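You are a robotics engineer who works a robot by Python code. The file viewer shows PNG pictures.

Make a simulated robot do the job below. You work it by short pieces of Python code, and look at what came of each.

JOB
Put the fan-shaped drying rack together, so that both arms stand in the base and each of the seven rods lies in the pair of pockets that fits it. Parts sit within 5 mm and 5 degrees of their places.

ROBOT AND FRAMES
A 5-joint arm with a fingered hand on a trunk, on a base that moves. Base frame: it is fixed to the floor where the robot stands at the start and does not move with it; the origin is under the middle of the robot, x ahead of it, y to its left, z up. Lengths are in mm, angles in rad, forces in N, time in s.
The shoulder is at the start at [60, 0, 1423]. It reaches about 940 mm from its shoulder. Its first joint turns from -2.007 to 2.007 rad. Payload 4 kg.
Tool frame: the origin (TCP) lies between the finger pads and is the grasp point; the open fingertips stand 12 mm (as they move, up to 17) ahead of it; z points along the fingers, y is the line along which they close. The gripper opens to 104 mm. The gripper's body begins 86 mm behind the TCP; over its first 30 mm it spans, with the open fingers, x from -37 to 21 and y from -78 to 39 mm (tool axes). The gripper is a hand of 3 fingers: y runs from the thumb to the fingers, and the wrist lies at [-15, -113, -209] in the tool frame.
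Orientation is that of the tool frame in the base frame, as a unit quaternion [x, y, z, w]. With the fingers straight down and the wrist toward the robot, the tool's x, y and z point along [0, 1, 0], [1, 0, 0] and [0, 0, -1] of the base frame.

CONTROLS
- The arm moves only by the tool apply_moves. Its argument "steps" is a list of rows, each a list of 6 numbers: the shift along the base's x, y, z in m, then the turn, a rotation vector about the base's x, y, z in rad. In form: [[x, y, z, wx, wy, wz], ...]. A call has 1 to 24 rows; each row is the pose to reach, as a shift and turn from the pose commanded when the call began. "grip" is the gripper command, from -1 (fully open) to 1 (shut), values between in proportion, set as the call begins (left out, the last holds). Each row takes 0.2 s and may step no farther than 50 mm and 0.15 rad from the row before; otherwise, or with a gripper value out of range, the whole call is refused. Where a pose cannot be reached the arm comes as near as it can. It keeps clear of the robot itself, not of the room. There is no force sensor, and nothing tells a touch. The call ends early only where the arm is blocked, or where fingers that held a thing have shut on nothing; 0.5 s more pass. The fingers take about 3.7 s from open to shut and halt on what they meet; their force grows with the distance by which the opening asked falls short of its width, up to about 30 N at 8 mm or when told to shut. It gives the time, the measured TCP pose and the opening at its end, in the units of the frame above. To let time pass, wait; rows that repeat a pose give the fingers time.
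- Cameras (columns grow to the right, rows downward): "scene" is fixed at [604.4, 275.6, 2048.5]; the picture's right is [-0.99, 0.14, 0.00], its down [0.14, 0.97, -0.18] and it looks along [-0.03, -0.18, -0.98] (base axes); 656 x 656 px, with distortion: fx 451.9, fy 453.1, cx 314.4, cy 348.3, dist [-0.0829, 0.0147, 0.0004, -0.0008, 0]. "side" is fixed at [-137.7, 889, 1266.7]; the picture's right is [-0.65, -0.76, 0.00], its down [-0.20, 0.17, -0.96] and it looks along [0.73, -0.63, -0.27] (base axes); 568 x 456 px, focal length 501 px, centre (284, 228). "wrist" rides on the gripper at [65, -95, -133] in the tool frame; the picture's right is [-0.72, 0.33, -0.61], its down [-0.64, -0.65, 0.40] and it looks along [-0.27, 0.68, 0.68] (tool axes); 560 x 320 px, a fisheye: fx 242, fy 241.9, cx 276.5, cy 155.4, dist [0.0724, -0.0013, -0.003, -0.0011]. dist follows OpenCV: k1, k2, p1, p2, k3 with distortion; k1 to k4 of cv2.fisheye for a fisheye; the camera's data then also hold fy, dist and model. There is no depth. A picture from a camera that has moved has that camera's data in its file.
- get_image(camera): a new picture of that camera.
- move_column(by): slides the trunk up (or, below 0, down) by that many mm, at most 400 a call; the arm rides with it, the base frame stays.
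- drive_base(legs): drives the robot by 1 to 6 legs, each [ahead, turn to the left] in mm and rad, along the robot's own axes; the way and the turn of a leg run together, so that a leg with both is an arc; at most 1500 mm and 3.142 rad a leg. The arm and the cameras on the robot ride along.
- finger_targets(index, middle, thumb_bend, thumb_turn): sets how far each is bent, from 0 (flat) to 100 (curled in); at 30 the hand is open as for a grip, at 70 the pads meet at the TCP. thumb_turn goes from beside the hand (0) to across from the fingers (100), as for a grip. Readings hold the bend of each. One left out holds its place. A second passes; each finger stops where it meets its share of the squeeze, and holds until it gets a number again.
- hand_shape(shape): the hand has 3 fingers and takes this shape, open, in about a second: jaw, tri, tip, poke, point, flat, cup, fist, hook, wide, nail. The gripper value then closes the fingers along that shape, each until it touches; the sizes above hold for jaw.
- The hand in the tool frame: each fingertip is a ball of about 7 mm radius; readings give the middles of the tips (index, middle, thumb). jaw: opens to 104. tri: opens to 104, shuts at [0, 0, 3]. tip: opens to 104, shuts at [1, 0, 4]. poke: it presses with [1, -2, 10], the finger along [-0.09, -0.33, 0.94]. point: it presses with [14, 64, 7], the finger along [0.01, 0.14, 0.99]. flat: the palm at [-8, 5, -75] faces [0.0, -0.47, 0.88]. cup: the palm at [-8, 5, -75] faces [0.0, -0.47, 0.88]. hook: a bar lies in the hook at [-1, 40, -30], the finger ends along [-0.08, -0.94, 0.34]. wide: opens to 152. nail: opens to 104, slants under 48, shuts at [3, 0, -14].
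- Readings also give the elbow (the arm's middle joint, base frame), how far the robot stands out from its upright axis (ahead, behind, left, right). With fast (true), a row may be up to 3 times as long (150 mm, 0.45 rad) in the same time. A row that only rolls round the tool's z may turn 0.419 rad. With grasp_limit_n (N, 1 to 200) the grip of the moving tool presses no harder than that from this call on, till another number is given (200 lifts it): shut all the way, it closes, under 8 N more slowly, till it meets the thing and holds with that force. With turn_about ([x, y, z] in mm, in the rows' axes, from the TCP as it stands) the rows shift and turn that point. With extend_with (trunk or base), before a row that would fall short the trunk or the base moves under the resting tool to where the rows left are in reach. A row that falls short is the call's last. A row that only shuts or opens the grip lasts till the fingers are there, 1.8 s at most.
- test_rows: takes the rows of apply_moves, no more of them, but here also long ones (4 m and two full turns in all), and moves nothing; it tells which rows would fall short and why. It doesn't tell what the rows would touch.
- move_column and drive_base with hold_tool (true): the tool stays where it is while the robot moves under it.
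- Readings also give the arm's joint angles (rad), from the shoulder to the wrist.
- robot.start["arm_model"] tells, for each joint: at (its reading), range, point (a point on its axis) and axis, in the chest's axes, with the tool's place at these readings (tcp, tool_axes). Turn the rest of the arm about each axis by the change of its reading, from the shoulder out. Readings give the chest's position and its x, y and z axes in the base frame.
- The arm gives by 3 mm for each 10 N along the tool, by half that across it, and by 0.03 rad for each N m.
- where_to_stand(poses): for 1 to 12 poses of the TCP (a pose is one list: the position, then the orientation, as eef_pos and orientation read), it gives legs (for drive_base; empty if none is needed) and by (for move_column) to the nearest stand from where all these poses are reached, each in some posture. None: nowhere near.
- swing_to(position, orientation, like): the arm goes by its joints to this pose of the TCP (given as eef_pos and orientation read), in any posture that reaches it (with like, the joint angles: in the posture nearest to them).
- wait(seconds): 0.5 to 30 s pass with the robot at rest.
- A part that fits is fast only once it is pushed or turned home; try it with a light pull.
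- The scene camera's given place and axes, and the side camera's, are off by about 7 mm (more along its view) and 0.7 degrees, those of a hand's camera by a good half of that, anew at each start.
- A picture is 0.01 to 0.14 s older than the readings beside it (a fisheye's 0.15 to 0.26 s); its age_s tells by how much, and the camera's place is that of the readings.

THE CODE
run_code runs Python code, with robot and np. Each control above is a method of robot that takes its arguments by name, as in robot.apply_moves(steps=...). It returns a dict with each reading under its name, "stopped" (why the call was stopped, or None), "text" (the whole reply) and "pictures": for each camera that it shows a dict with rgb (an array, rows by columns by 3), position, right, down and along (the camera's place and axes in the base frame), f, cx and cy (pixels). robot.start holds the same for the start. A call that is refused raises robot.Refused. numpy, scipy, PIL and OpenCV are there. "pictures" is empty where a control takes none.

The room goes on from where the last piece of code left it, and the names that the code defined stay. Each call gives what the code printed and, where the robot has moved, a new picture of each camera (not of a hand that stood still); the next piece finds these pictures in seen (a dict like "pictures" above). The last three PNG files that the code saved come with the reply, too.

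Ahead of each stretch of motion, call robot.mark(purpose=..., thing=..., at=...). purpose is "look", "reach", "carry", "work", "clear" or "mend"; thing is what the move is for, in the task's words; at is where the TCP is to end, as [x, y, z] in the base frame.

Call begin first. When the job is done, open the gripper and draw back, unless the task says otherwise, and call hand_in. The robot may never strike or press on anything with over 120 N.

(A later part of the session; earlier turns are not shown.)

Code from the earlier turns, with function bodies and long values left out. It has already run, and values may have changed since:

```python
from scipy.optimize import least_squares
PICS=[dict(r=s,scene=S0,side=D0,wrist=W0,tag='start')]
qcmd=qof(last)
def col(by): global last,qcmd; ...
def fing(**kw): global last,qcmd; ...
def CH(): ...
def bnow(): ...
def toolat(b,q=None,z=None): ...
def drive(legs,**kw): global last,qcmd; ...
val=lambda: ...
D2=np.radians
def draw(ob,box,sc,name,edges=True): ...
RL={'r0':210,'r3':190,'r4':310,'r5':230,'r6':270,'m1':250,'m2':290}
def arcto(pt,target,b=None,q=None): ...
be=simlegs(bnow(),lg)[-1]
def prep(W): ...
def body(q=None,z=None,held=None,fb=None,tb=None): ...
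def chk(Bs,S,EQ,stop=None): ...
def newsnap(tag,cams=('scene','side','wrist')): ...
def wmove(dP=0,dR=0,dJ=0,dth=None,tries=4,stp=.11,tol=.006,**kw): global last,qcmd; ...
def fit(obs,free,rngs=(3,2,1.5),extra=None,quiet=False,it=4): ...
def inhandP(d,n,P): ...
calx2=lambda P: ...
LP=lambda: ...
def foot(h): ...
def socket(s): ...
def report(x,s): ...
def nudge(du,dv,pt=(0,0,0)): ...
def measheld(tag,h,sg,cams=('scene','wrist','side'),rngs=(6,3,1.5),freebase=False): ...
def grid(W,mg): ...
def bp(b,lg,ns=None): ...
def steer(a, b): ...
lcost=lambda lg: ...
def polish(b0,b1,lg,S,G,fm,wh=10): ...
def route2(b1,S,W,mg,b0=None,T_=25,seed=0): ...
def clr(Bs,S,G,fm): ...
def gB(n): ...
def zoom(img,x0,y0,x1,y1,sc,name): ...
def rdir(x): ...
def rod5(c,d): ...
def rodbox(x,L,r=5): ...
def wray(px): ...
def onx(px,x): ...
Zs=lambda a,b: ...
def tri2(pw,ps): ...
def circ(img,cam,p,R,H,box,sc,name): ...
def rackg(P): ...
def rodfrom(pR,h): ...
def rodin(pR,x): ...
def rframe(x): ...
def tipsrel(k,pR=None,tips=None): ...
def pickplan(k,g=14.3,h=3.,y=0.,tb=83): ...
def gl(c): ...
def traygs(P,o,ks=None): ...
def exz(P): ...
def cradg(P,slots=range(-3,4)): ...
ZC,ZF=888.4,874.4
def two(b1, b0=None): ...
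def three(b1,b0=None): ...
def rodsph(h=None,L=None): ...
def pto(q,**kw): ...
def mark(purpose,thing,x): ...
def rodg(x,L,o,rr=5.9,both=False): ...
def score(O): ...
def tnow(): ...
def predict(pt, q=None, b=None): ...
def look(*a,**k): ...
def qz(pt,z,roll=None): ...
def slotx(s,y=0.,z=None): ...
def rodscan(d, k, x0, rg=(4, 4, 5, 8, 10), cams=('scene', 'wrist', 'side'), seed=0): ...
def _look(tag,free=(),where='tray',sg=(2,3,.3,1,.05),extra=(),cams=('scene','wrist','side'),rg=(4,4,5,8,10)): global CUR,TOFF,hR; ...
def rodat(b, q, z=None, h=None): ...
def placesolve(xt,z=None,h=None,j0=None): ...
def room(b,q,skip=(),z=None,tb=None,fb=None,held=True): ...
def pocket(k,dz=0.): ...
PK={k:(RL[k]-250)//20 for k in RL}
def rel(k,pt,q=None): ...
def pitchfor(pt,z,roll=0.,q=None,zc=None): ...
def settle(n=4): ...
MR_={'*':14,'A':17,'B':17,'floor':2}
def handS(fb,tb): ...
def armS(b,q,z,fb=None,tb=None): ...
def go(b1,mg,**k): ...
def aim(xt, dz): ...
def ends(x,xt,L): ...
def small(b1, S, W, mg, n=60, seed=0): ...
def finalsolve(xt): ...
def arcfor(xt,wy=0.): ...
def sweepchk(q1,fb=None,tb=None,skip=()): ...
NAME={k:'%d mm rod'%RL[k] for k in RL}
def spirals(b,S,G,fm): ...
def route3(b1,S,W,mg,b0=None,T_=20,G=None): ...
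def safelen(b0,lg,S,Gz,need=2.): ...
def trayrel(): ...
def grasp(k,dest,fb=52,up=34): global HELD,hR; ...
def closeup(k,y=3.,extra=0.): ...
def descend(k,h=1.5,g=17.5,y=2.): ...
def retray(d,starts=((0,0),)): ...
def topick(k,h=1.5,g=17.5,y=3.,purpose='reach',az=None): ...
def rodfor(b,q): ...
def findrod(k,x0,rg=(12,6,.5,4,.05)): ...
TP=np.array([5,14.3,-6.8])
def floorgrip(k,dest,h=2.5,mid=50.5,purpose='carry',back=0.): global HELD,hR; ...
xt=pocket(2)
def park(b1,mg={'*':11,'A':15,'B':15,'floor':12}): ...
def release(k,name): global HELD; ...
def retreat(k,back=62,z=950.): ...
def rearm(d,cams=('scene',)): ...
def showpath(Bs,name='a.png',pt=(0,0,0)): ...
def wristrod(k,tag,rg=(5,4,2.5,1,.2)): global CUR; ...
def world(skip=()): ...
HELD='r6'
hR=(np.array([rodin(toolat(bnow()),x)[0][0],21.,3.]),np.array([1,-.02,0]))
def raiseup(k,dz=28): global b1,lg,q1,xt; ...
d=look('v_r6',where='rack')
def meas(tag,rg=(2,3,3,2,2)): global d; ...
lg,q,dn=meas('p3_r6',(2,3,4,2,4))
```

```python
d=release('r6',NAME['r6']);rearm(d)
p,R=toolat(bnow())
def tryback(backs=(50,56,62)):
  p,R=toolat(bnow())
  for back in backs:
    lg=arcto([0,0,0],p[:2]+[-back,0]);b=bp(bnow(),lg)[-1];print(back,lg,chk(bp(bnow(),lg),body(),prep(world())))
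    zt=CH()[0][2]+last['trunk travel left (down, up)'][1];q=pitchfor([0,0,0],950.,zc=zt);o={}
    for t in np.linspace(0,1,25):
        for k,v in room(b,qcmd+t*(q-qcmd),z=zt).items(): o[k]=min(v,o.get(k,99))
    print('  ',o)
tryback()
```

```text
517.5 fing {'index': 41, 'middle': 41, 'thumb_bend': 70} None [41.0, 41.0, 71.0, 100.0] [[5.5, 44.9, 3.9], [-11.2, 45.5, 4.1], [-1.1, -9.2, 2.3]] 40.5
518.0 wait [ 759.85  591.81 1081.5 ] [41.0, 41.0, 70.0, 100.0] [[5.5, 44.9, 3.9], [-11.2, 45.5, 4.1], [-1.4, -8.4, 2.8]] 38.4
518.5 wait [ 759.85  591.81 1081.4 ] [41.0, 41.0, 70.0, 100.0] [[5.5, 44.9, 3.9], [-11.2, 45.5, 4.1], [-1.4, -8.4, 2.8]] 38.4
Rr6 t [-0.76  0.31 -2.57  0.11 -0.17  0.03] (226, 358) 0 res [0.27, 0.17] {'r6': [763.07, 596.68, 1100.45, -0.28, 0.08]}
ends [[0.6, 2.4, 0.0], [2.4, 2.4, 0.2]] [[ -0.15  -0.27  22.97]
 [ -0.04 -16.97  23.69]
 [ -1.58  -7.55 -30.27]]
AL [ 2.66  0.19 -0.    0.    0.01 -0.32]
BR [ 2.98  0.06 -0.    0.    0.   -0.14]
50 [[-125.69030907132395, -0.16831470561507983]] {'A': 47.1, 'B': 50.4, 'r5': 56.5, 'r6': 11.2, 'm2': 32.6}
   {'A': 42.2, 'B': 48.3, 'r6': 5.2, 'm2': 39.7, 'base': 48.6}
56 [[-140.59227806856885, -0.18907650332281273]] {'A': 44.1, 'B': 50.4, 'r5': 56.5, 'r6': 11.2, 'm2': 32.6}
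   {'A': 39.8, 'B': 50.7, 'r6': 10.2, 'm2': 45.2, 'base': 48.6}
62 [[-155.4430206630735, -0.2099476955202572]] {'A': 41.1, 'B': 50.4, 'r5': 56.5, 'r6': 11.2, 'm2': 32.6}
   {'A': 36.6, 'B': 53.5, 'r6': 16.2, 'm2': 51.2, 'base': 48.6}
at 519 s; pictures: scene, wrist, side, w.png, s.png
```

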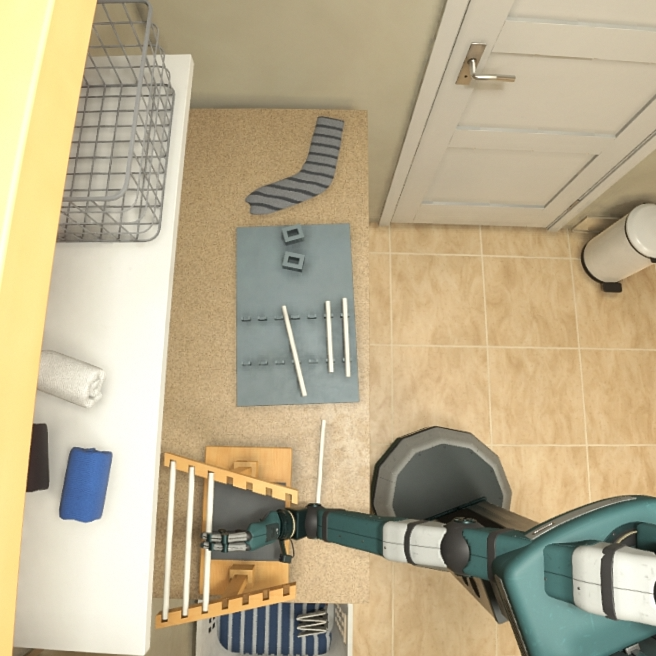

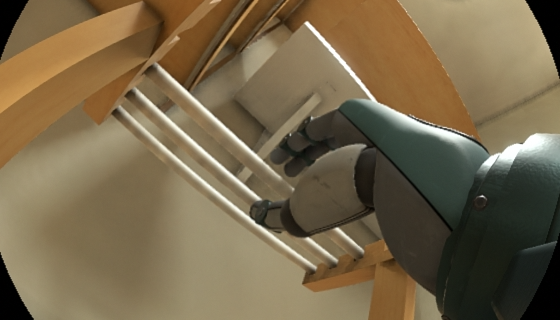

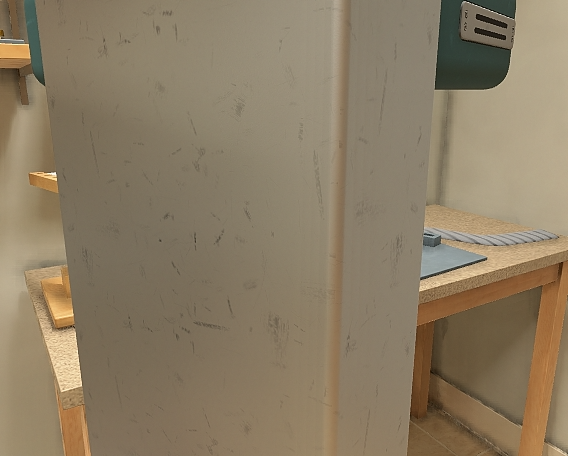

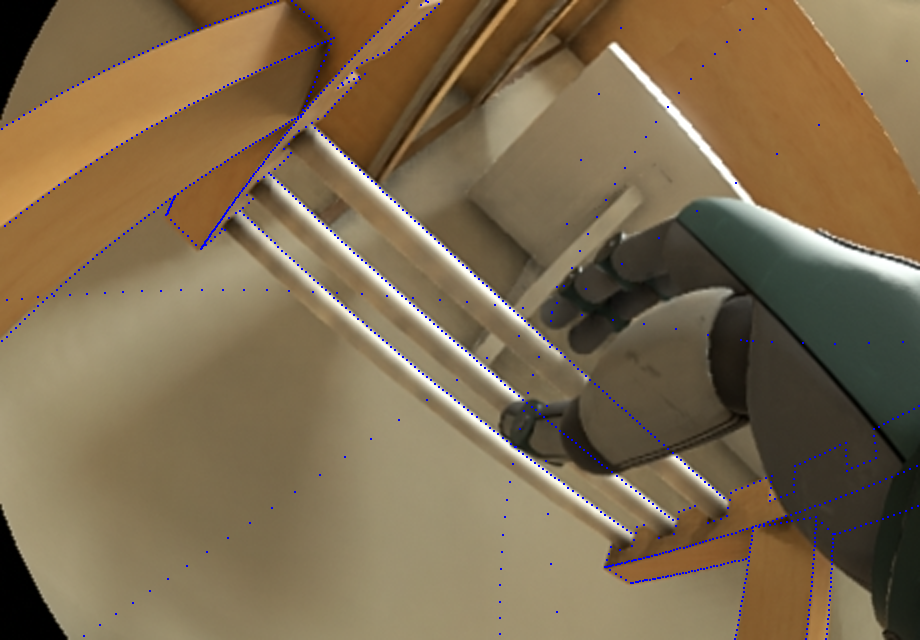

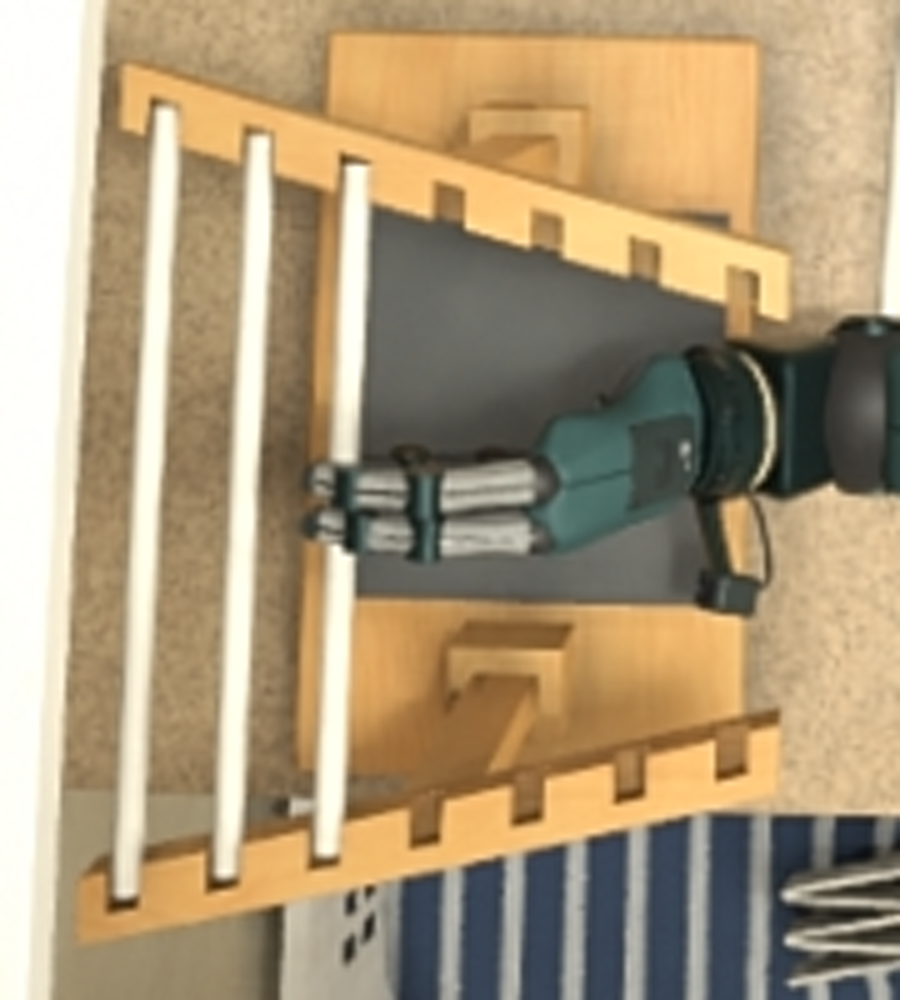

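```python
retreat('r6',back=60);fing(index=41,middle=41,thumb_bend=82);settle()
d=newsnap('k3');rearm(d);retray(newsnap('x',('scene',)));print(val()['m1'])
def pickstand(k,g,h,y,rise=None):
    x=val()[k];F=rframe(x);tg=x[:3]+F.T@[-g,y,h];q=qcmd.copy();hd=np.array([1,-.012,-.008])
    def f(a):
        q[3:]=a[3:];p,R=toolat(a[:3],q);r=rod5(p,R@hd);return np.r_[p+R@TP-tg,5*(r[3]-x[3]),5*(r[4]-x[4])]
    o=least_squares(f,[x[0]-750,x[1]+40,-69.6+x[3],-.45,.001],x_scale=[10,10,1,.05,.05]);f(o.x);return o.x[:3],q
print(rframe(val()['m1']))
for g,h in ((17.5,2),(13,2)):
    bm,qm=pickstand('m1',g,h,2);print(bm,qm,room(bm,qm,tb=83))
bm,qm=pickstand('m1',17.5,2,2)
S=body();lg=route3(bm,S,world(),MR_,T_=40);print(chk(bp(bnow(),lg),S,prep(world())));showpath(bp(bnow(),lg))
```

```text
{'A': 42.1, 'B': 50.4, 'r5': 56.5, 'r6': 11.2, 'm2': 32.6}
520.5 drive [[-150.499, -0.203]] [] base [ -4.96 780.46 -82.13] err [-0.78 -1.54 -0.08] tcp [ 698.63  588.73 1081.  ] [-1.223, 2.327, 0.033, -1.426, -0.009]
521.4 col 19.0 ok [] [-1.223, 2.327, 0.033, -1.426, -0.009] z 1100.5 19.5 2.0
522.1 col 2.0 BLOCK  [-1.223, 2.327, 0.033, -1.426, -0.009] z 1100.7 0.2 2.0
522.8 col 2.0 BLOCK  [-1.223, 2.327, 0.033, -1.426, -0.009] z 1100.7 0.0 2.0
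523.5 col 2.0 BLOCK  [-1.223, 2.327, 0.033, -1.426, -0.009] z 1100.7 0.0 2.0
{'A': 39.1, 'B': 52.8, 'r6': 16.3, 'm2': 50.6, 'base': 48.6}
525.2 wmove 6 / 6 (-7, 11) ok [-1.223, 2.325, 0.037, -0.782, 0.003] tcp [721.69 582.89 950.9 ]
526.1 fing {'index': 41, 'middle': 41, 'thumb_bend': 82} None [41.0, 41.0, 83.0, 100.0] [[5.5, 44.9, 3.9], [-11.2, 45.5, 4.1], [4.3, 13.8, -7.3]] 17.9
526.6 wait [721.9  582.83 950.4 ] [41.0, 41.0, 83.0, 100.0] [[5.5, 44.9, 3.9], [-11.2, 45.5, 4.1], [4.3, 13.8, -7.3]] 17.9
AL [ 2.68  0.19 -0.    0.    0.01 -0.33]
BR [ 2.92  0.08 -0.    0.    0.   -0.15]
tray moved [ 0.05 -0.06 -0.01] (296, 349) from start [22.56 -6.75  3.22]
[608.22 164.82 886.58  13.18   5.57]
[[ 0.97  0.23 -0.  ]
 [-0.23  0.97  0.1 ]
 [ 0.02 -0.09  1.  ]]
[-130.39   12.63  -55.65] [-1.22  2.32  0.04 -0.44  0.1 ] {'table': 20.9, 'tray': 12.3, 'crad': 17.3, 'r0': 27.4, 'r3': 9.9, 'm1': 3.3}
[-126.01   13.65  -55.65] [-1.22  2.32  0.04 -0.44  0.1 ] {'table': 20.9, 'tray': 12.3, 'crad': 17.3, 'r0': 27.4, 'r3': 13.0, 'm1': -0.4}
route 1439 [[-86.89, -0.23], [621.99, -0.31], [266.7, 1.0]] 2
{'crad': 55.7, 'base': 41.4, 'B': 17.4, 'r0': 42.3, 'r3': 56.4, 'm1': 42.1}
[-177.05   12.63 -112.77] [ -4.55 868.32 -55.65]
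at 527 s; pictures: scene, wrist, side, a.png
```

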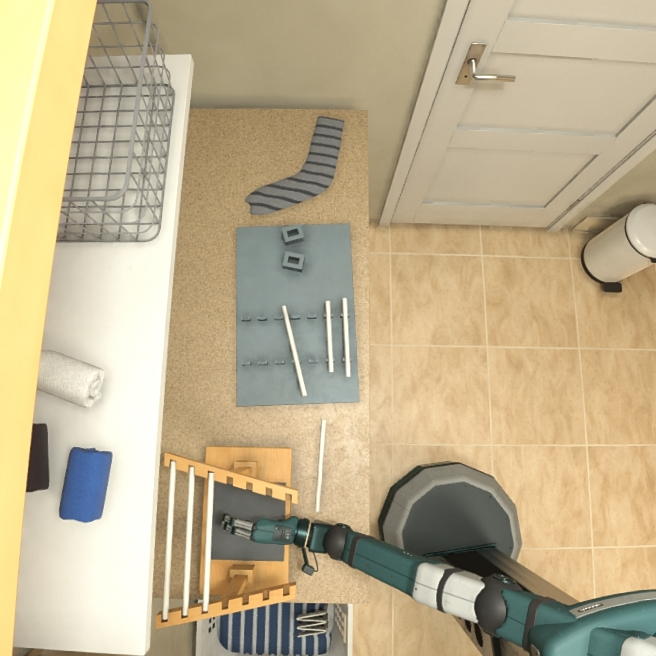

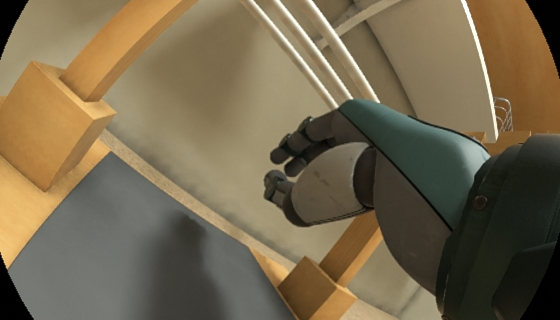

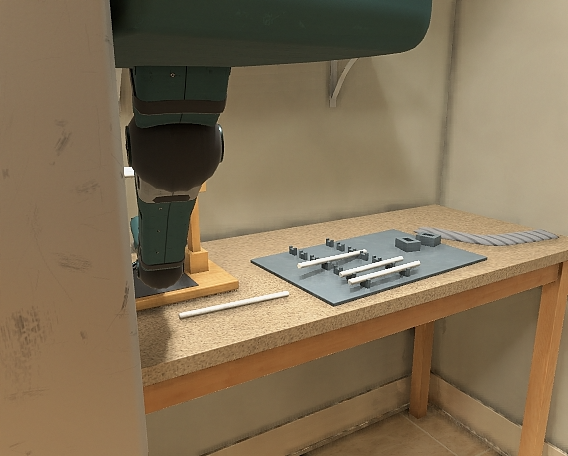

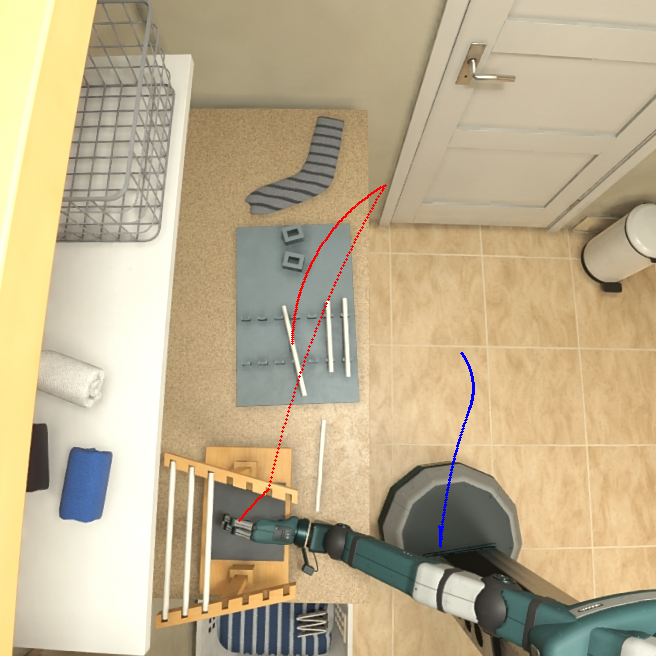

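```python
def colto(left,stp=24):
    while abs(last['trunk travel left (down, up)'][1]-left)>3:
        r=last['trunk travel left (down, up)'][1]-left
        if not col(r/np.ceil(abs(r)/24)): break
mark('reach',NAME['m1'],val()['m1'])
go(bm,MR_,lg=lg,T_=30);settle()
d=look('a_m1',['m1'],sg=(1.5,2,1,.5,.3))
x=val()['m1'];F=rframe(x);q=qz(TP,x[2]+2,qm[4]);print(F@(predict(TP,q)-x[:3]),sweepchk(q,tb=83))
draw(d['O'][1],(0,0,460,320),2,'w.png')
```

```text
path {'B': 17.4}
533.5 drive [[-86.889, -0.228], [621.986, -0.307], [266.7, 0.997]] [] base [-131.45    3.69  -55.54] err [-1.06 -8.93  0.11] tcp [607.34 152.19 949.9 ] [-1.223, 2.325, 0.038, -0.782, 0.0]
534.0 wait [607.03 154.07 950.4 ] [41.0, 41.0, 83.0, 100.0] [[5.5, 44.9, 3.9], [-11.2, 45.5, 4.1], [4.3, 13.8, -7.3]] 17.9
534.6 wait [607.1  154.28 950.4 ] [41.0, 41.0, 83.0, 100.0] [[5.5, 44.9, 3.9], [-11.2, 45.5, 4.1], [4.3, 13.8, -7.3]] 17.9
a_m1 t [-0.37  0.53 -0.13  0.11  0.05  0.16] (306, 444) 0 res [0.14, 0.2] {'m1': [608.61, 164.34, 887.25, 14.13, 5.77]}
[-21.69  -2.67   2.28] {'crad': 23.3, 'r0': 26.9, 'm1': 0.6, 'r3': 8.1, 'tray': 12.2, 'table': 20.9}
at 535 s; pictures: scene, wrist, side, w.png
```

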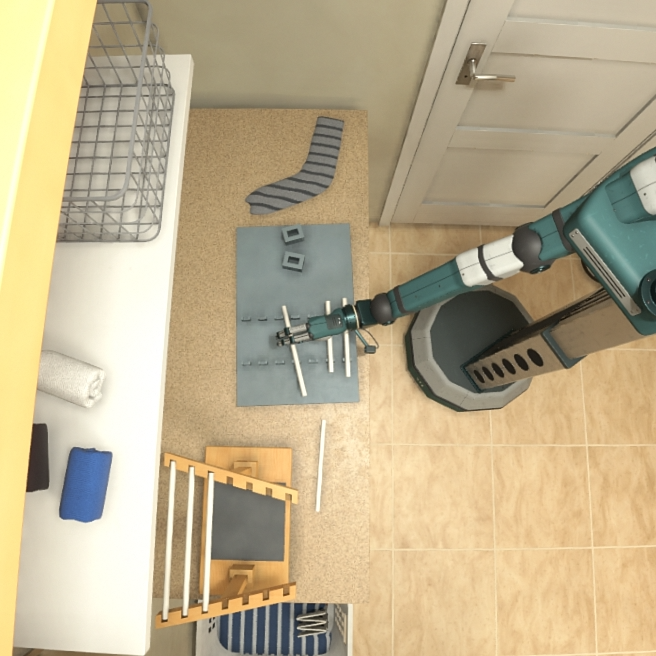

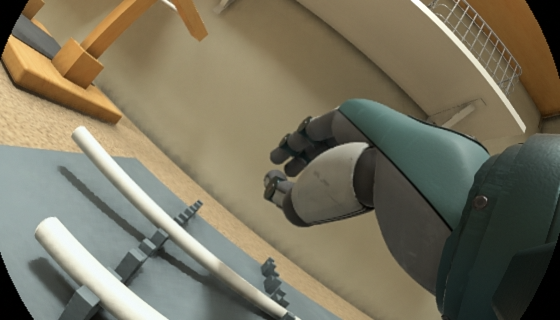

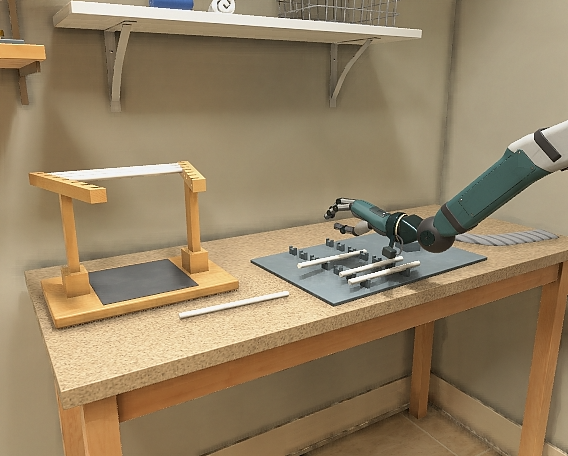

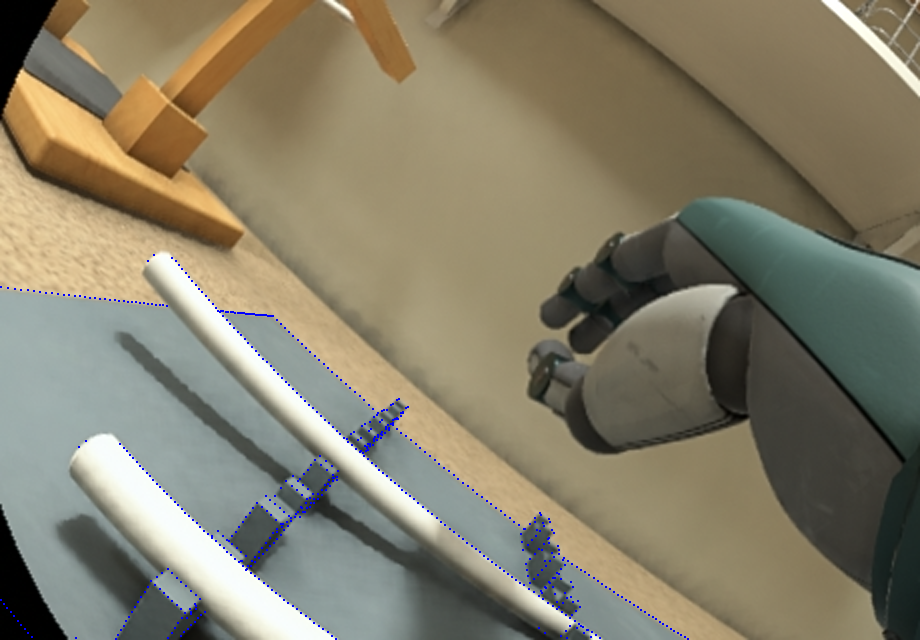

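```python
e=F@(predict(TP,q)-x[:3]);v=F.T@[-16-e[0],2.5-e[1],0];r=nudge(v[0],v[1],TP);assert not r['stopped'];settle()
q=qz(TP,x[2]+2,qm[4]);e=F@(predict(TP,q)-x[:3]);print(e,sweepchk(q,tb=83));assert -19<e[0]<-14.6
pto(q,stp=.07);settle();d=look('b_m1');print(tipsrel('m1',tnow()),F@(predict(TP)-x[:3]));draw(d['O'][1],(100,20,400,280),4,'w.png')
```

```text
535.7 drive [[14.385, 0.025]] [] base [-121.31   -7.41  -54.21] err [ 1.68  0.73 -0.12] tcp [614.23 158.39 950.3 ] [-1.223, 2.325, 0.04, -0.782, 0.0]
536.2 wait [612.25 158.68 950.4 ] [41.0, 41.0, 83.0, 100.0] [[5.5, 44.9, 3.9], [-11.2, 45.5, 4.1], [4.3, 13.8, -7.3]] 17.9
536.7 wait [612.16 158.66 950.5 ] [41.0, 41.0, 83.0, 100.0] [[5.5, 44.9, 3.9], [-11.2, 45.5, 4.1], [4.3, 13.8, -7.3]] 17.9
[-14.39   0.95   1.91] {'crad': 19.3, 'r0': 26.9, 'r3': 12.9, 'm1': 0.0, 'tray': 12.2, 'table': 20.9}
Traceback (most recent call last):
  File "code242", line 2, in <module>
    q=qz(TP,x[2]+2,qm[4]);e=F@(predict(TP,q)-x[:3]);print(e,sweepchk(q,tb=83));assert -19<e[0]<-14.6
                                                                                      ^^^^^^^^^^^^^^
AssertionError
at 537 s; pictures: scene, wrist, side
```

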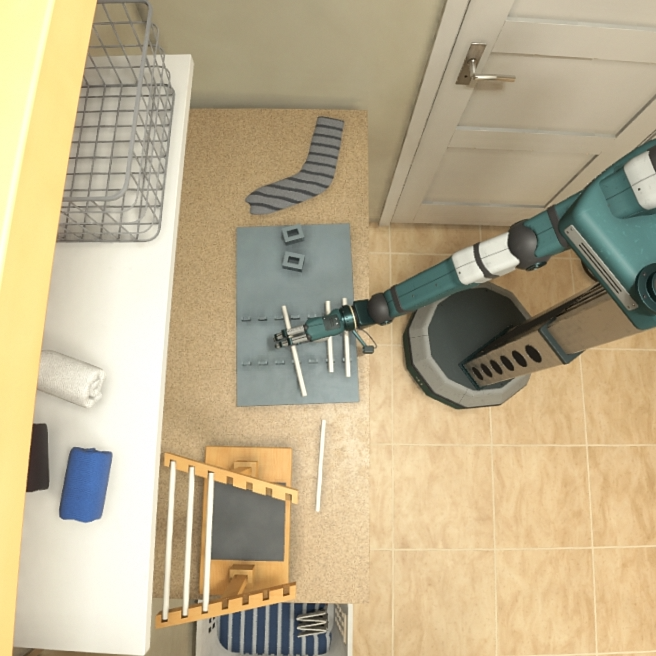

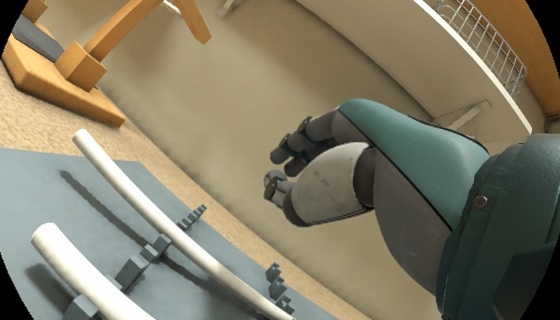

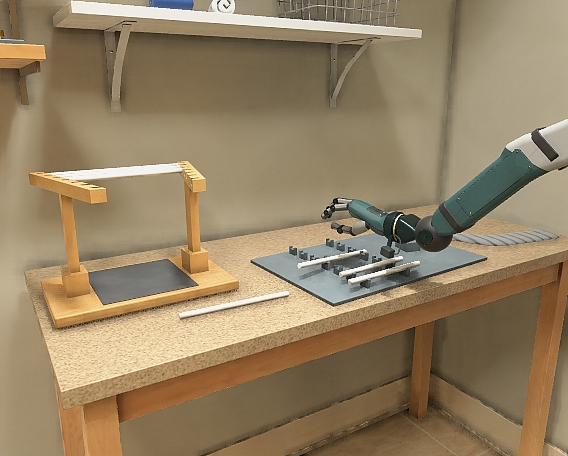

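```python
d=look('a2_m1',['m1'],sg=(1.5,2,1,.5,.3));x=val()['m1'];F=rframe(x);print(F@(predict(TP,qz(TP,x[2]+2,qm[4]))-x[:3]))
pto(qz(TP,x[2]+15,qm[4]),stp=.08);settle();d=look('b_m1',['m1'],sg=(1.5,2,1,.5,.3));x=val()['m1'];F=rframe(x)
print(tipsrel('m1',tnow()),[F@(predict(TP,qz(TP,x[2]+h))-x[:3]) for h in (9,6,2)]);draw(d['O'][1],(100,20,400,280),4,'w.png')
```

```text
a2_m1 t [-0.88  0.15  0.09  0.16 -0.02  0.21] (350, 433) 0 res [0.14, 0.18] {'m1': [608.7, 164.25, 887.14, 14.26, 5.86]}
[-15.96   0.36   1.97]
537.9 wmove 4 / 4 (-1, 11) ok [-1.223, 2.314, 0.059, -0.51, 0.106] tcp [593.79 157.56 888.2 ]
538.4 wait [593.89 157.58 888.2 ] [41.0, 41.0, 83.0, 100.0] [[5.5, 44.9, 3.9], [-11.2, 45.5, 4.1], [4.3, 13.8, -7.3]] 17.9
b_m1 t [-0.99  0.29  0.57  0.1   0.02  0.22] (420, 546) 0 res [0.15, 0.21] {'m1': [608.7, 164.63, 887.22, 14.33, 5.85]}
[[ 21.78   2.69  25.54]
 [ 22.39 -14.01  25.74]
 [ -9.93   1.48  16.22]] [array([-12.13,   1.36,   8.91]), array([-13.42,   1.02,   5.93]), array([-15.2 ,   0.57,   1.95])]
at 538 s; pictures: scene, wrist, side, w.png
```

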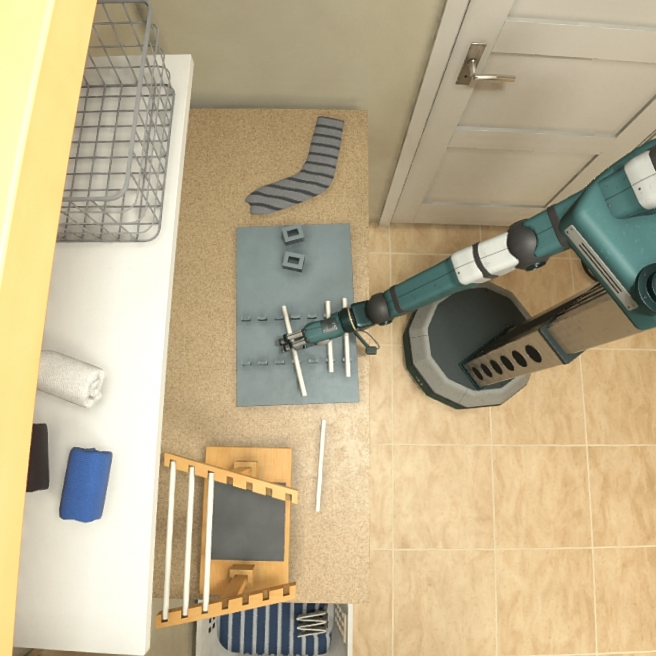

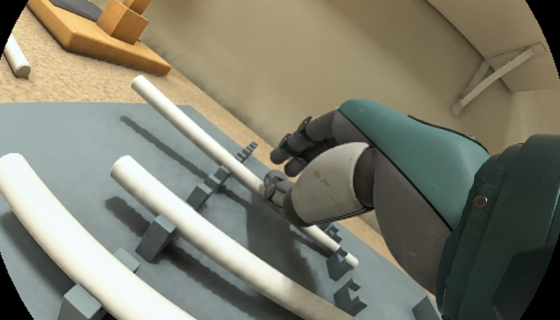

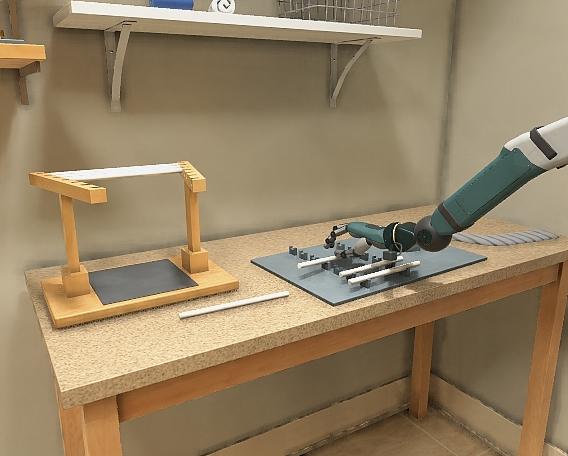

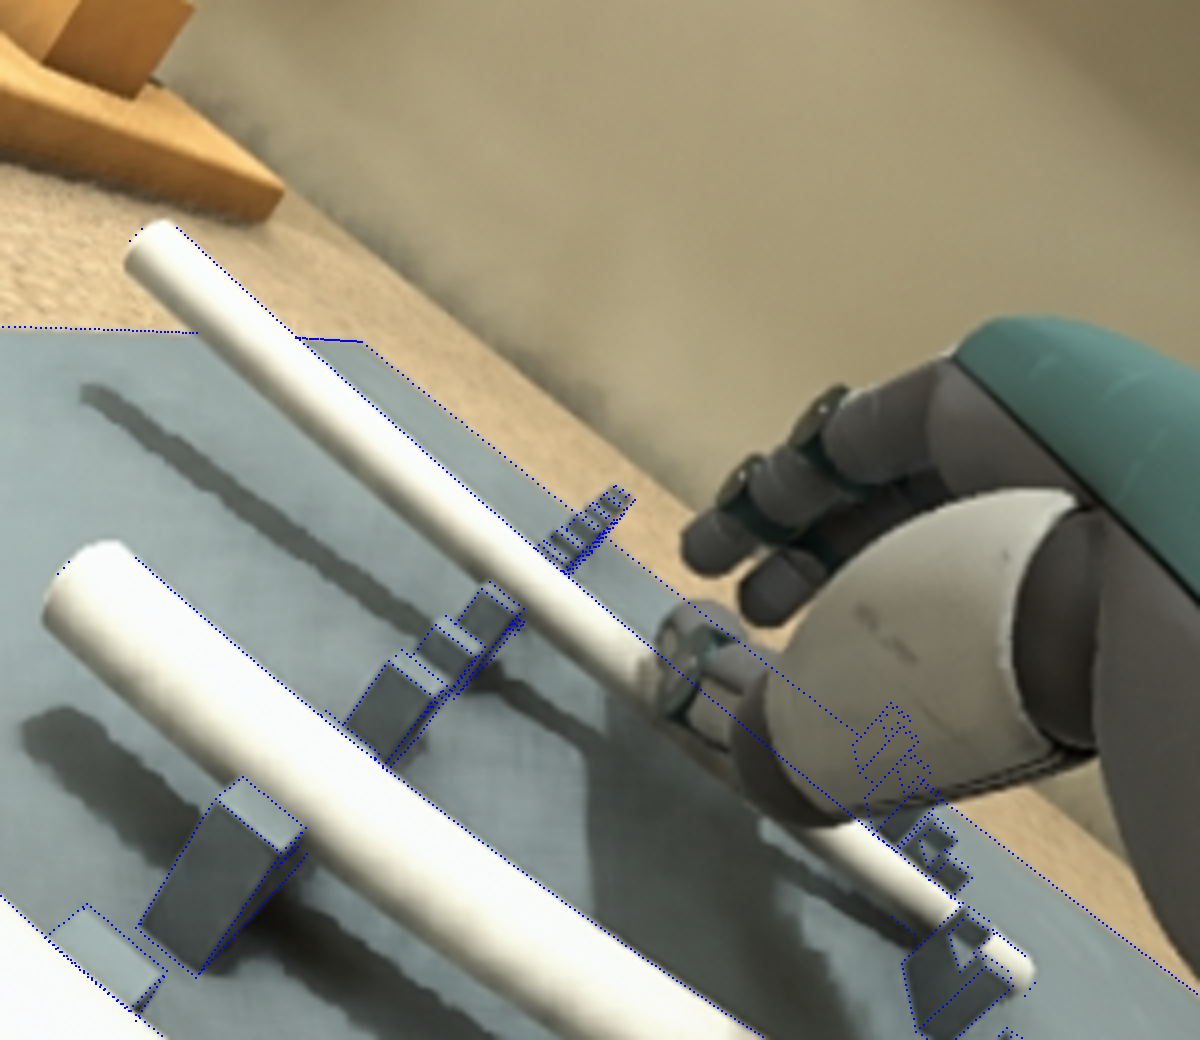

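```python
pto(qz(TP,x[2]+1.2),stp=.04);settle();d=look('c_m1',['m1'],sg=(1.5,2,1,.5,.3));x=val()['m1'];F=rframe(x);e=F@(predict(TP)-x[:3]);print(e,tipsrel('m1',tnow()))
assert -17<e[0]<-12 and e[2]<3.2
def pinch(k,dest,mid=50.5):
    global HELD,hR,d
    x=val()[k];fing(index=52,middle=mid);HELD=k;hR=(np.array([rodin(toolat(bnow()),x)[0][0],21.,3.]),np.array([1,-.01,0]));assert last['width']>4.6
    mark('carry',NAME[k],dest);pto(pitchfor(hR[0],ZC+36,qcmd[4]),stp=.05);settle();retray(newsnap('x',('scene',)))
    d=look('f'+k+str(len(PICS)));print(tipsrel(k,tnow()));draw(d['O'][1],(60,20,400,280),3,'w.png')
pinch('m1',pocket(0))
```

```text
539.1 wmove 2 / 2 (-3, 10) ok [-1.223, 2.323, 0.042, -0.436, 0.105] tcp [587.7  155.14 874.9 ]
539.6 wait [586.19 155.1  874.5 ] [41.0, 41.0, 82.0, 100.0] [[5.5, 44.9, 3.9], [-11.2, 45.5, 4.1], [4.3, 14.4, -8.1]] 18.7
540.1 wait [586.39 155.13 874.1 ] [41.0, 41.0, 82.0, 100.0] [[5.5, 44.9, 3.9], [-11.2, 45.5, 4.1], [4.3, 14.4, -8.1]] 18.7
c_m1 t [-0.88  0.5   0.63  0.07  0.07  0.2 ] (428, 585) 0 res [0.16, 0.21] {'m1': [608.44, 164.44, 886.74, 13.59, 5.72]}
[-16.04   0.73   1.65] [[ 15.53   1.47   9.02]
 [ 16.27 -15.23   9.16]
 [-16.64   0.03   2.8 ]]
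541.4 fing {'index': 52, 'middle': 50.5} None [51.0, 51.0, 80.0, 100.0] [[6.5, 31.0, 3.5], [-12.1, 32.3, 4.2], [4.2, 13.3, -5.8]] 6.0
542.7 wmove 4 / 4 (-3, 11) ok [-1.223, 2.325, 0.037, -0.59, 0.103] tcp [601.39 158.81 910.2 ]
543.2 wait [601.19 158.78 910.3 ] [51.0, 50.0, 81.0, 100.0] [[5.5, 32.1, 4.2], [-10.4, 34.6, 4.3], [3.8, 12.8, -6.1]] 6.8
543.7 wait [601.19 158.78 910.2 ] [51.0, 50.0, 81.0, 100.0] [[6.2, 32.2, 4.1], [-10.1, 33.7, 4.1], [3.9, 14.8, -7.7]] 6.8
544.2 wait [601.19 158.78 910.2 ] [52.0, 51.0, 81.0, 100.0] [[6.3, 32.1, 4.1], [-12.7, 32.6, 3.9], [3.4, 11.9, -7.0]] 6.1
544.7 wait [601.19 158.78 910.2 ] [52.0, 51.0, 80.0, 100.0] [[6.3, 32.1, 4.1], [-12.7, 32.6, 3.9], [3.4, 11.9, -7.0]] 6.1
tray moved [-0.31 -0.09 -0.02] (211, 235) from start [22.25 -6.84  3.2 ]
fm1145 t [-0.5   0.2  -0.27  0.07 -0.    0.17] (376, 510) 79 res [0.14, 0.19] {'m1': [618.74, 166.28, 920.54, 12.99, -1.21]}
 in hand [ 3.28 21.59  4.32] [-3.23  6.48] [[6.3, 32.1, 4.1], [-12.7, 32.6, 3.9], [3.4, 11.9, -7.0]]
[[  7.65   2.38   7.44]
 [  8.51 -16.52   5.59]
 [-14.75  -0.61   2.07]]
at 545 s; pictures: scene, wrist, side, w.png
```

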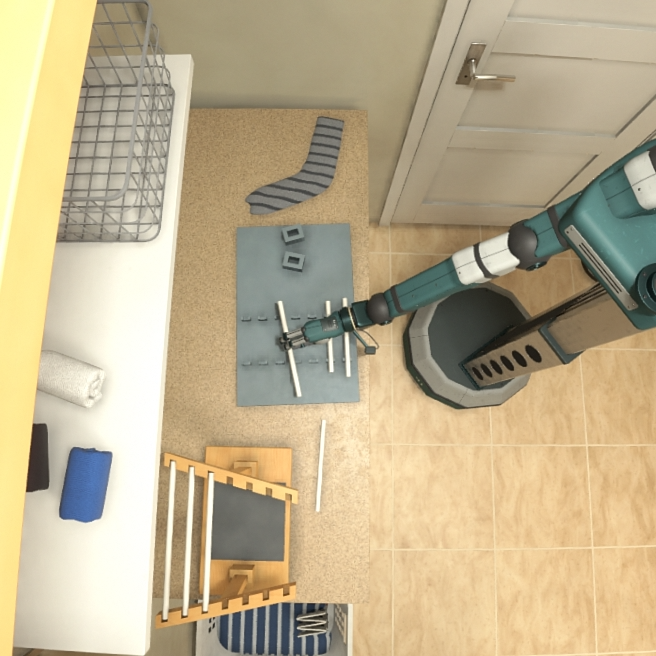

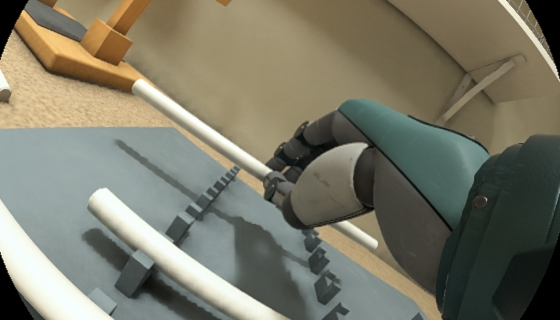

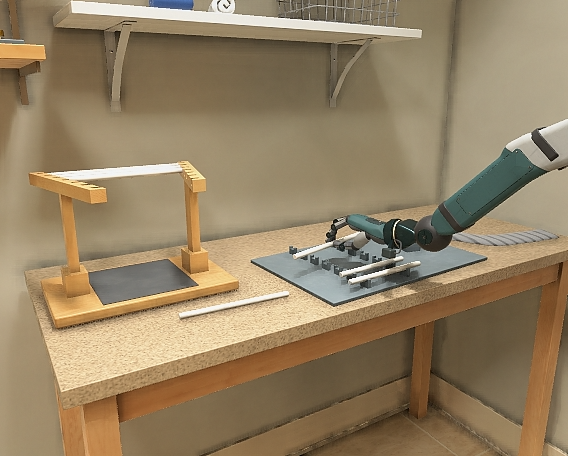

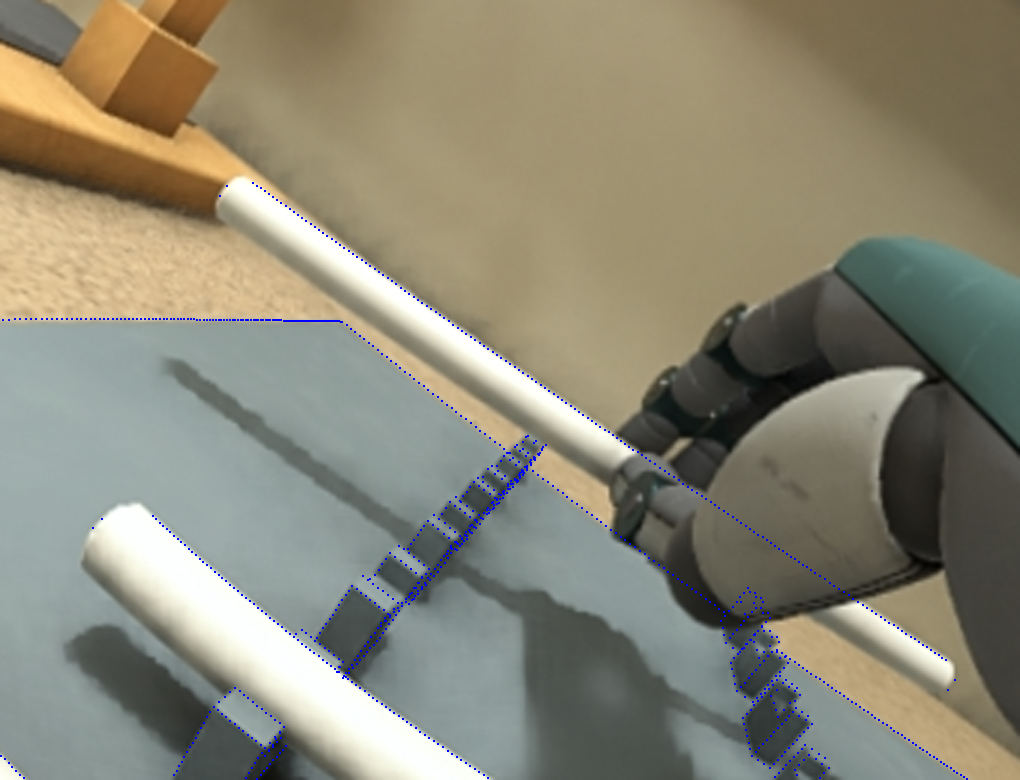

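```python
settle();d=look('f2_m1');print(tipsrel('m1',tnow()));draw(d['O'][1],(60,20,400,280),3,'w.png')
b1,q1=placesolve(pocket(0,28));print(b1,q1,room(b1,q1,held=False),room(b1,q1,z=CH()[0][2]-28,held=False,tb=70,fb=41))
qu=q1.copy();qu[3]=-1.95;print(room(b1,qu))
```

```text
545.2 wait [601.19 158.78 910.2 ] [52.0, 51.0, 80.0, 100.0] [[6.3, 32.1, 4.1], [-12.7, 32.6, 3.9], [3.4, 11.9, -7.0]] 6.1
f2_m1 t [-0.5   0.21 -0.26  0.07 -0.    0.17] (374, 510) 79 res [0.14, 0.2] {'m1': [618.74, 166.28, 920.51, 13.0, -1.22]}
 in hand [ 3.27 21.59  4.32] [-3.24  6.48] [[6.3, 32.1, 4.1], [-12.7, 32.6, 3.9], [3.4, 11.9, -7.0]]
[[  7.66   2.39   7.44]
 [  8.52 -16.51   5.59]
 [-14.75  -0.6    2.07]]
[ -4.39 585.43 -66.47] [-1.22  2.33  0.04 -1.45  0.07] {'B': 23.7, 'r6': 33.6} {'table': 56.1, 'B': 44.7, 'r5': 47.3, 'r6': 30.4}
{'A': 41.8, 'B': 14.3}
at 545 s; pictures: scene, wrist, side, w.png
```

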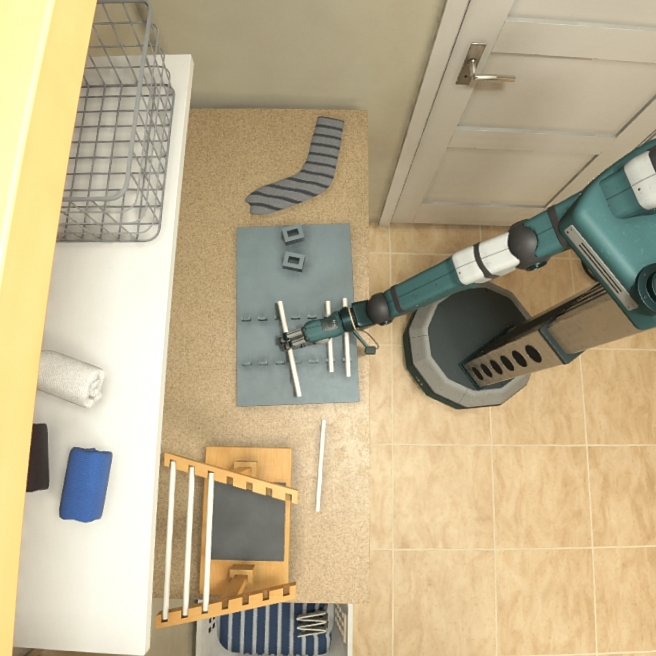

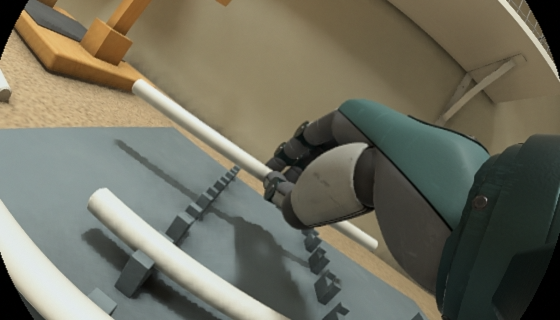

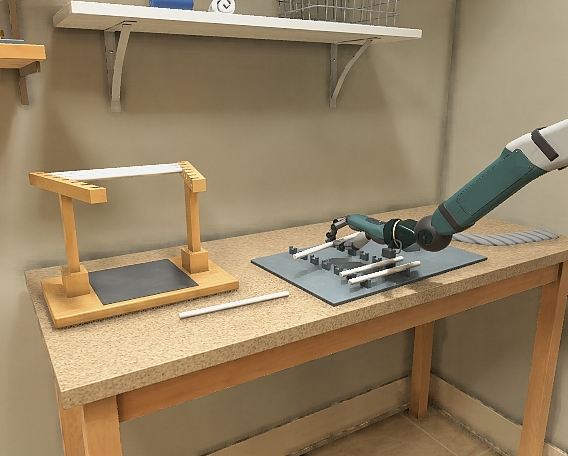

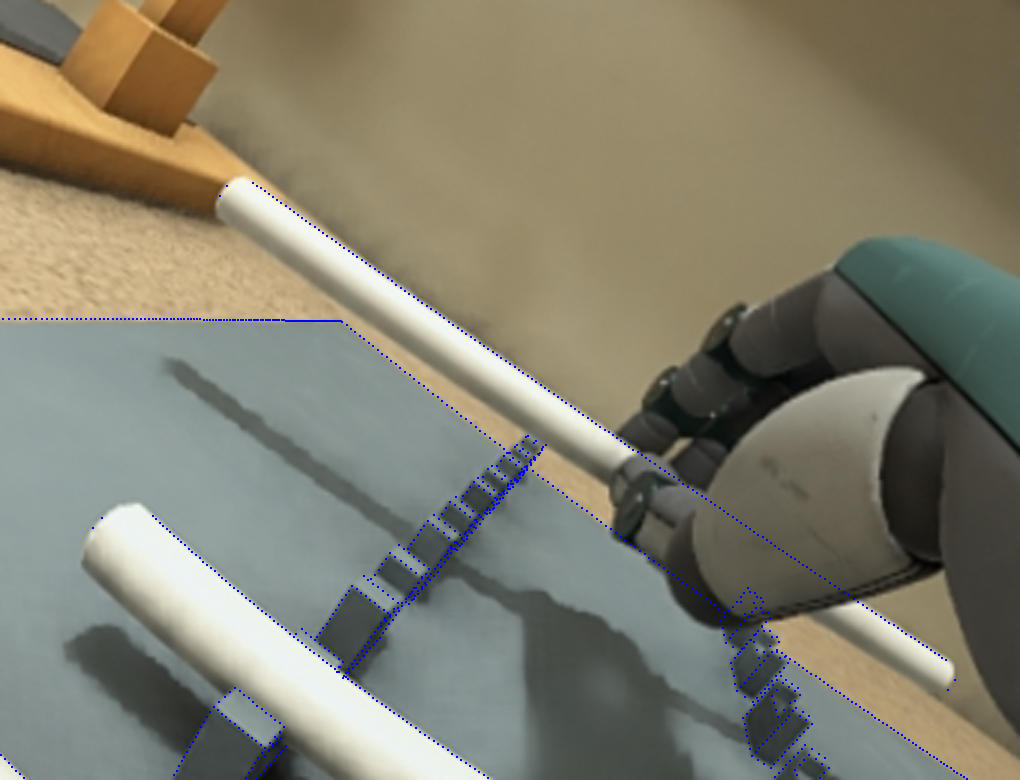

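```python
W=world();EQ=prep(W);MR2={**MR_,'A':19,'B':19};G=grid(W,MR2)
for j in (-1.55,-1.6,-1.7,-1.8,-1.95):
    qu=q1.copy();qu[3]=j;c=room(b1,qu);print(j,c)
    if min(c.values())>19:
        S=body(qu,None,rodsph());l=route3(b1,S,W,MR2,T_=20,G=G)
        if l: print('   ',chk(bp(bnow(),l),S,EQ))
for dv in (0,6,12):
    b=b1+[0,dv,0];print(dv,[room(b,np.r_[q1[:3],j,q1[4]],held=False) for j in (-1.45,-1.6,-1.75,-1.95)])
```

```text
-1.55 {'A': 33.4, 'B': 18.9, 'r6': 53.0}
-1.6 {'A': 43.1, 'B': 16.9}
-1.7 {'A': 50.8, 'B': 13.9}
-1.8 {'A': 46.6, 'B': 12.7}
-1.95 {'A': 41.8, 'B': 14.3}
0 [{'B': 23.8, 'r6': 33.5}, {'A': 55.7, 'B': 16.9}, {'A': 48.6, 'B': 13.1}, {'A': 41.8, 'B': 14.3}]
6 [{'B': 28.0, 'r6': 33.5}, {'A': 54.2, 'B': 21.4}, {'A': 47.4, 'B': 17.6}, {'A': 40.6, 'B': 18.3}]
12 [{'A': 58.4, 'B': 32.4, 'r6': 33.5}, {'A': 51.4, 'B': 26.0}, {'A': 45.4, 'B': 22.3}, {'A': 39.9, 'B': 22.5}]
at 545 s; pictures: none, as the robot has not moved
```

```python
def raiseup(k,dz=28,short_=0.):
    global xt,b1,q1,lg,be
    ent=lambda b:b-short_*np.array([np.cos(D2(b[2])),np.sin(D2(b[2])),0])
    xt=pocket(PK[k]);b1,q1=placesolve(pocket(PK[k],dz));qu=q1.copy();qu[3]=-1.95;c=sweepchk(qu);print(c,room(ent(b1),qu));assert min(c.values())>10
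    pto(qu,stp=.12);settle();assert last['width']>4.6
    d=look('u_'+k+str(len(PICS)),where='rack');rearm(d);xt=pocket(PK[k])
    b1,q1=placesolve(pocket(PK[k],dz));be=ent(b1);print(b1,q1,room(b1,q1))
    S=body(held=rodsph());lg=route3(be,S,world(),MR_,T_=30);print(chk(bp(bnow(),lg),S,prep(world())));showpath(bp(bnow(),lg))
    draw(d['O'][1],(60,20,400,280),3,'w.png')
raiseup('m1',dz=31,short_=13)
```

```text
{'table': 48.1, 'tray': 39.4, 'crad': 23.5, 'r0': 38.1, 'r3': 37.1} {'A': 41.3, 'B': 23.7}
548.3 wmove 12 / 12 (-10, 11) ok [-1.223, 2.318, 0.049, -1.958, 0.072] tcp [ 507.51  131.91 1191.9 ]
548.8 wait [ 507.61  131.92 1191.9 ] [52.0, 51.0, 80.0, 100.0] [[6.3, 32.1, 4.1], [-12.7, 32.6, 3.9], [3.4, 11.9, -7.0]] 6.1
u_m1147 t [ 0.42  0.49 -0.56  0.02  0.    0.03] (0, 0) 73 res [0.14, 0.06] {'m1': [501.03, 132.7, 1212.86, 12.29, 2.06]}
 in hand [ 3.81 22.36  5.1 ] [-3.23  6.59] [[6.3, 32.1, 4.1], [-12.7, 32.6, 3.9], [3.4, 11.9, -7.0]]
AL [ 2.68  0.2  -0.01  0.    0.01 -0.33]
BR [ 2.92  0.08 -0.    0.    0.   -0.15]
[ -5.58 580.6  -66.16] [-1.22  2.32  0.05 -1.47  0.07] {'A': 17.4, 'B': 17.4, 'r6': 35.6}
route 1696 [[59.6, -0.9], [-875.06, 0.47], [220.42, 0.22]] 0
{'A': 40.0, 'B': 23.3, 'r0': 52.6, 'wall': 59.6, 'door': 37.3}
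[-121.42  -64.06 -105.76] [-10.84 802.25 -54.2 ]
at 549 s; pictures: scene, wrist, side, a.png, w.png
```

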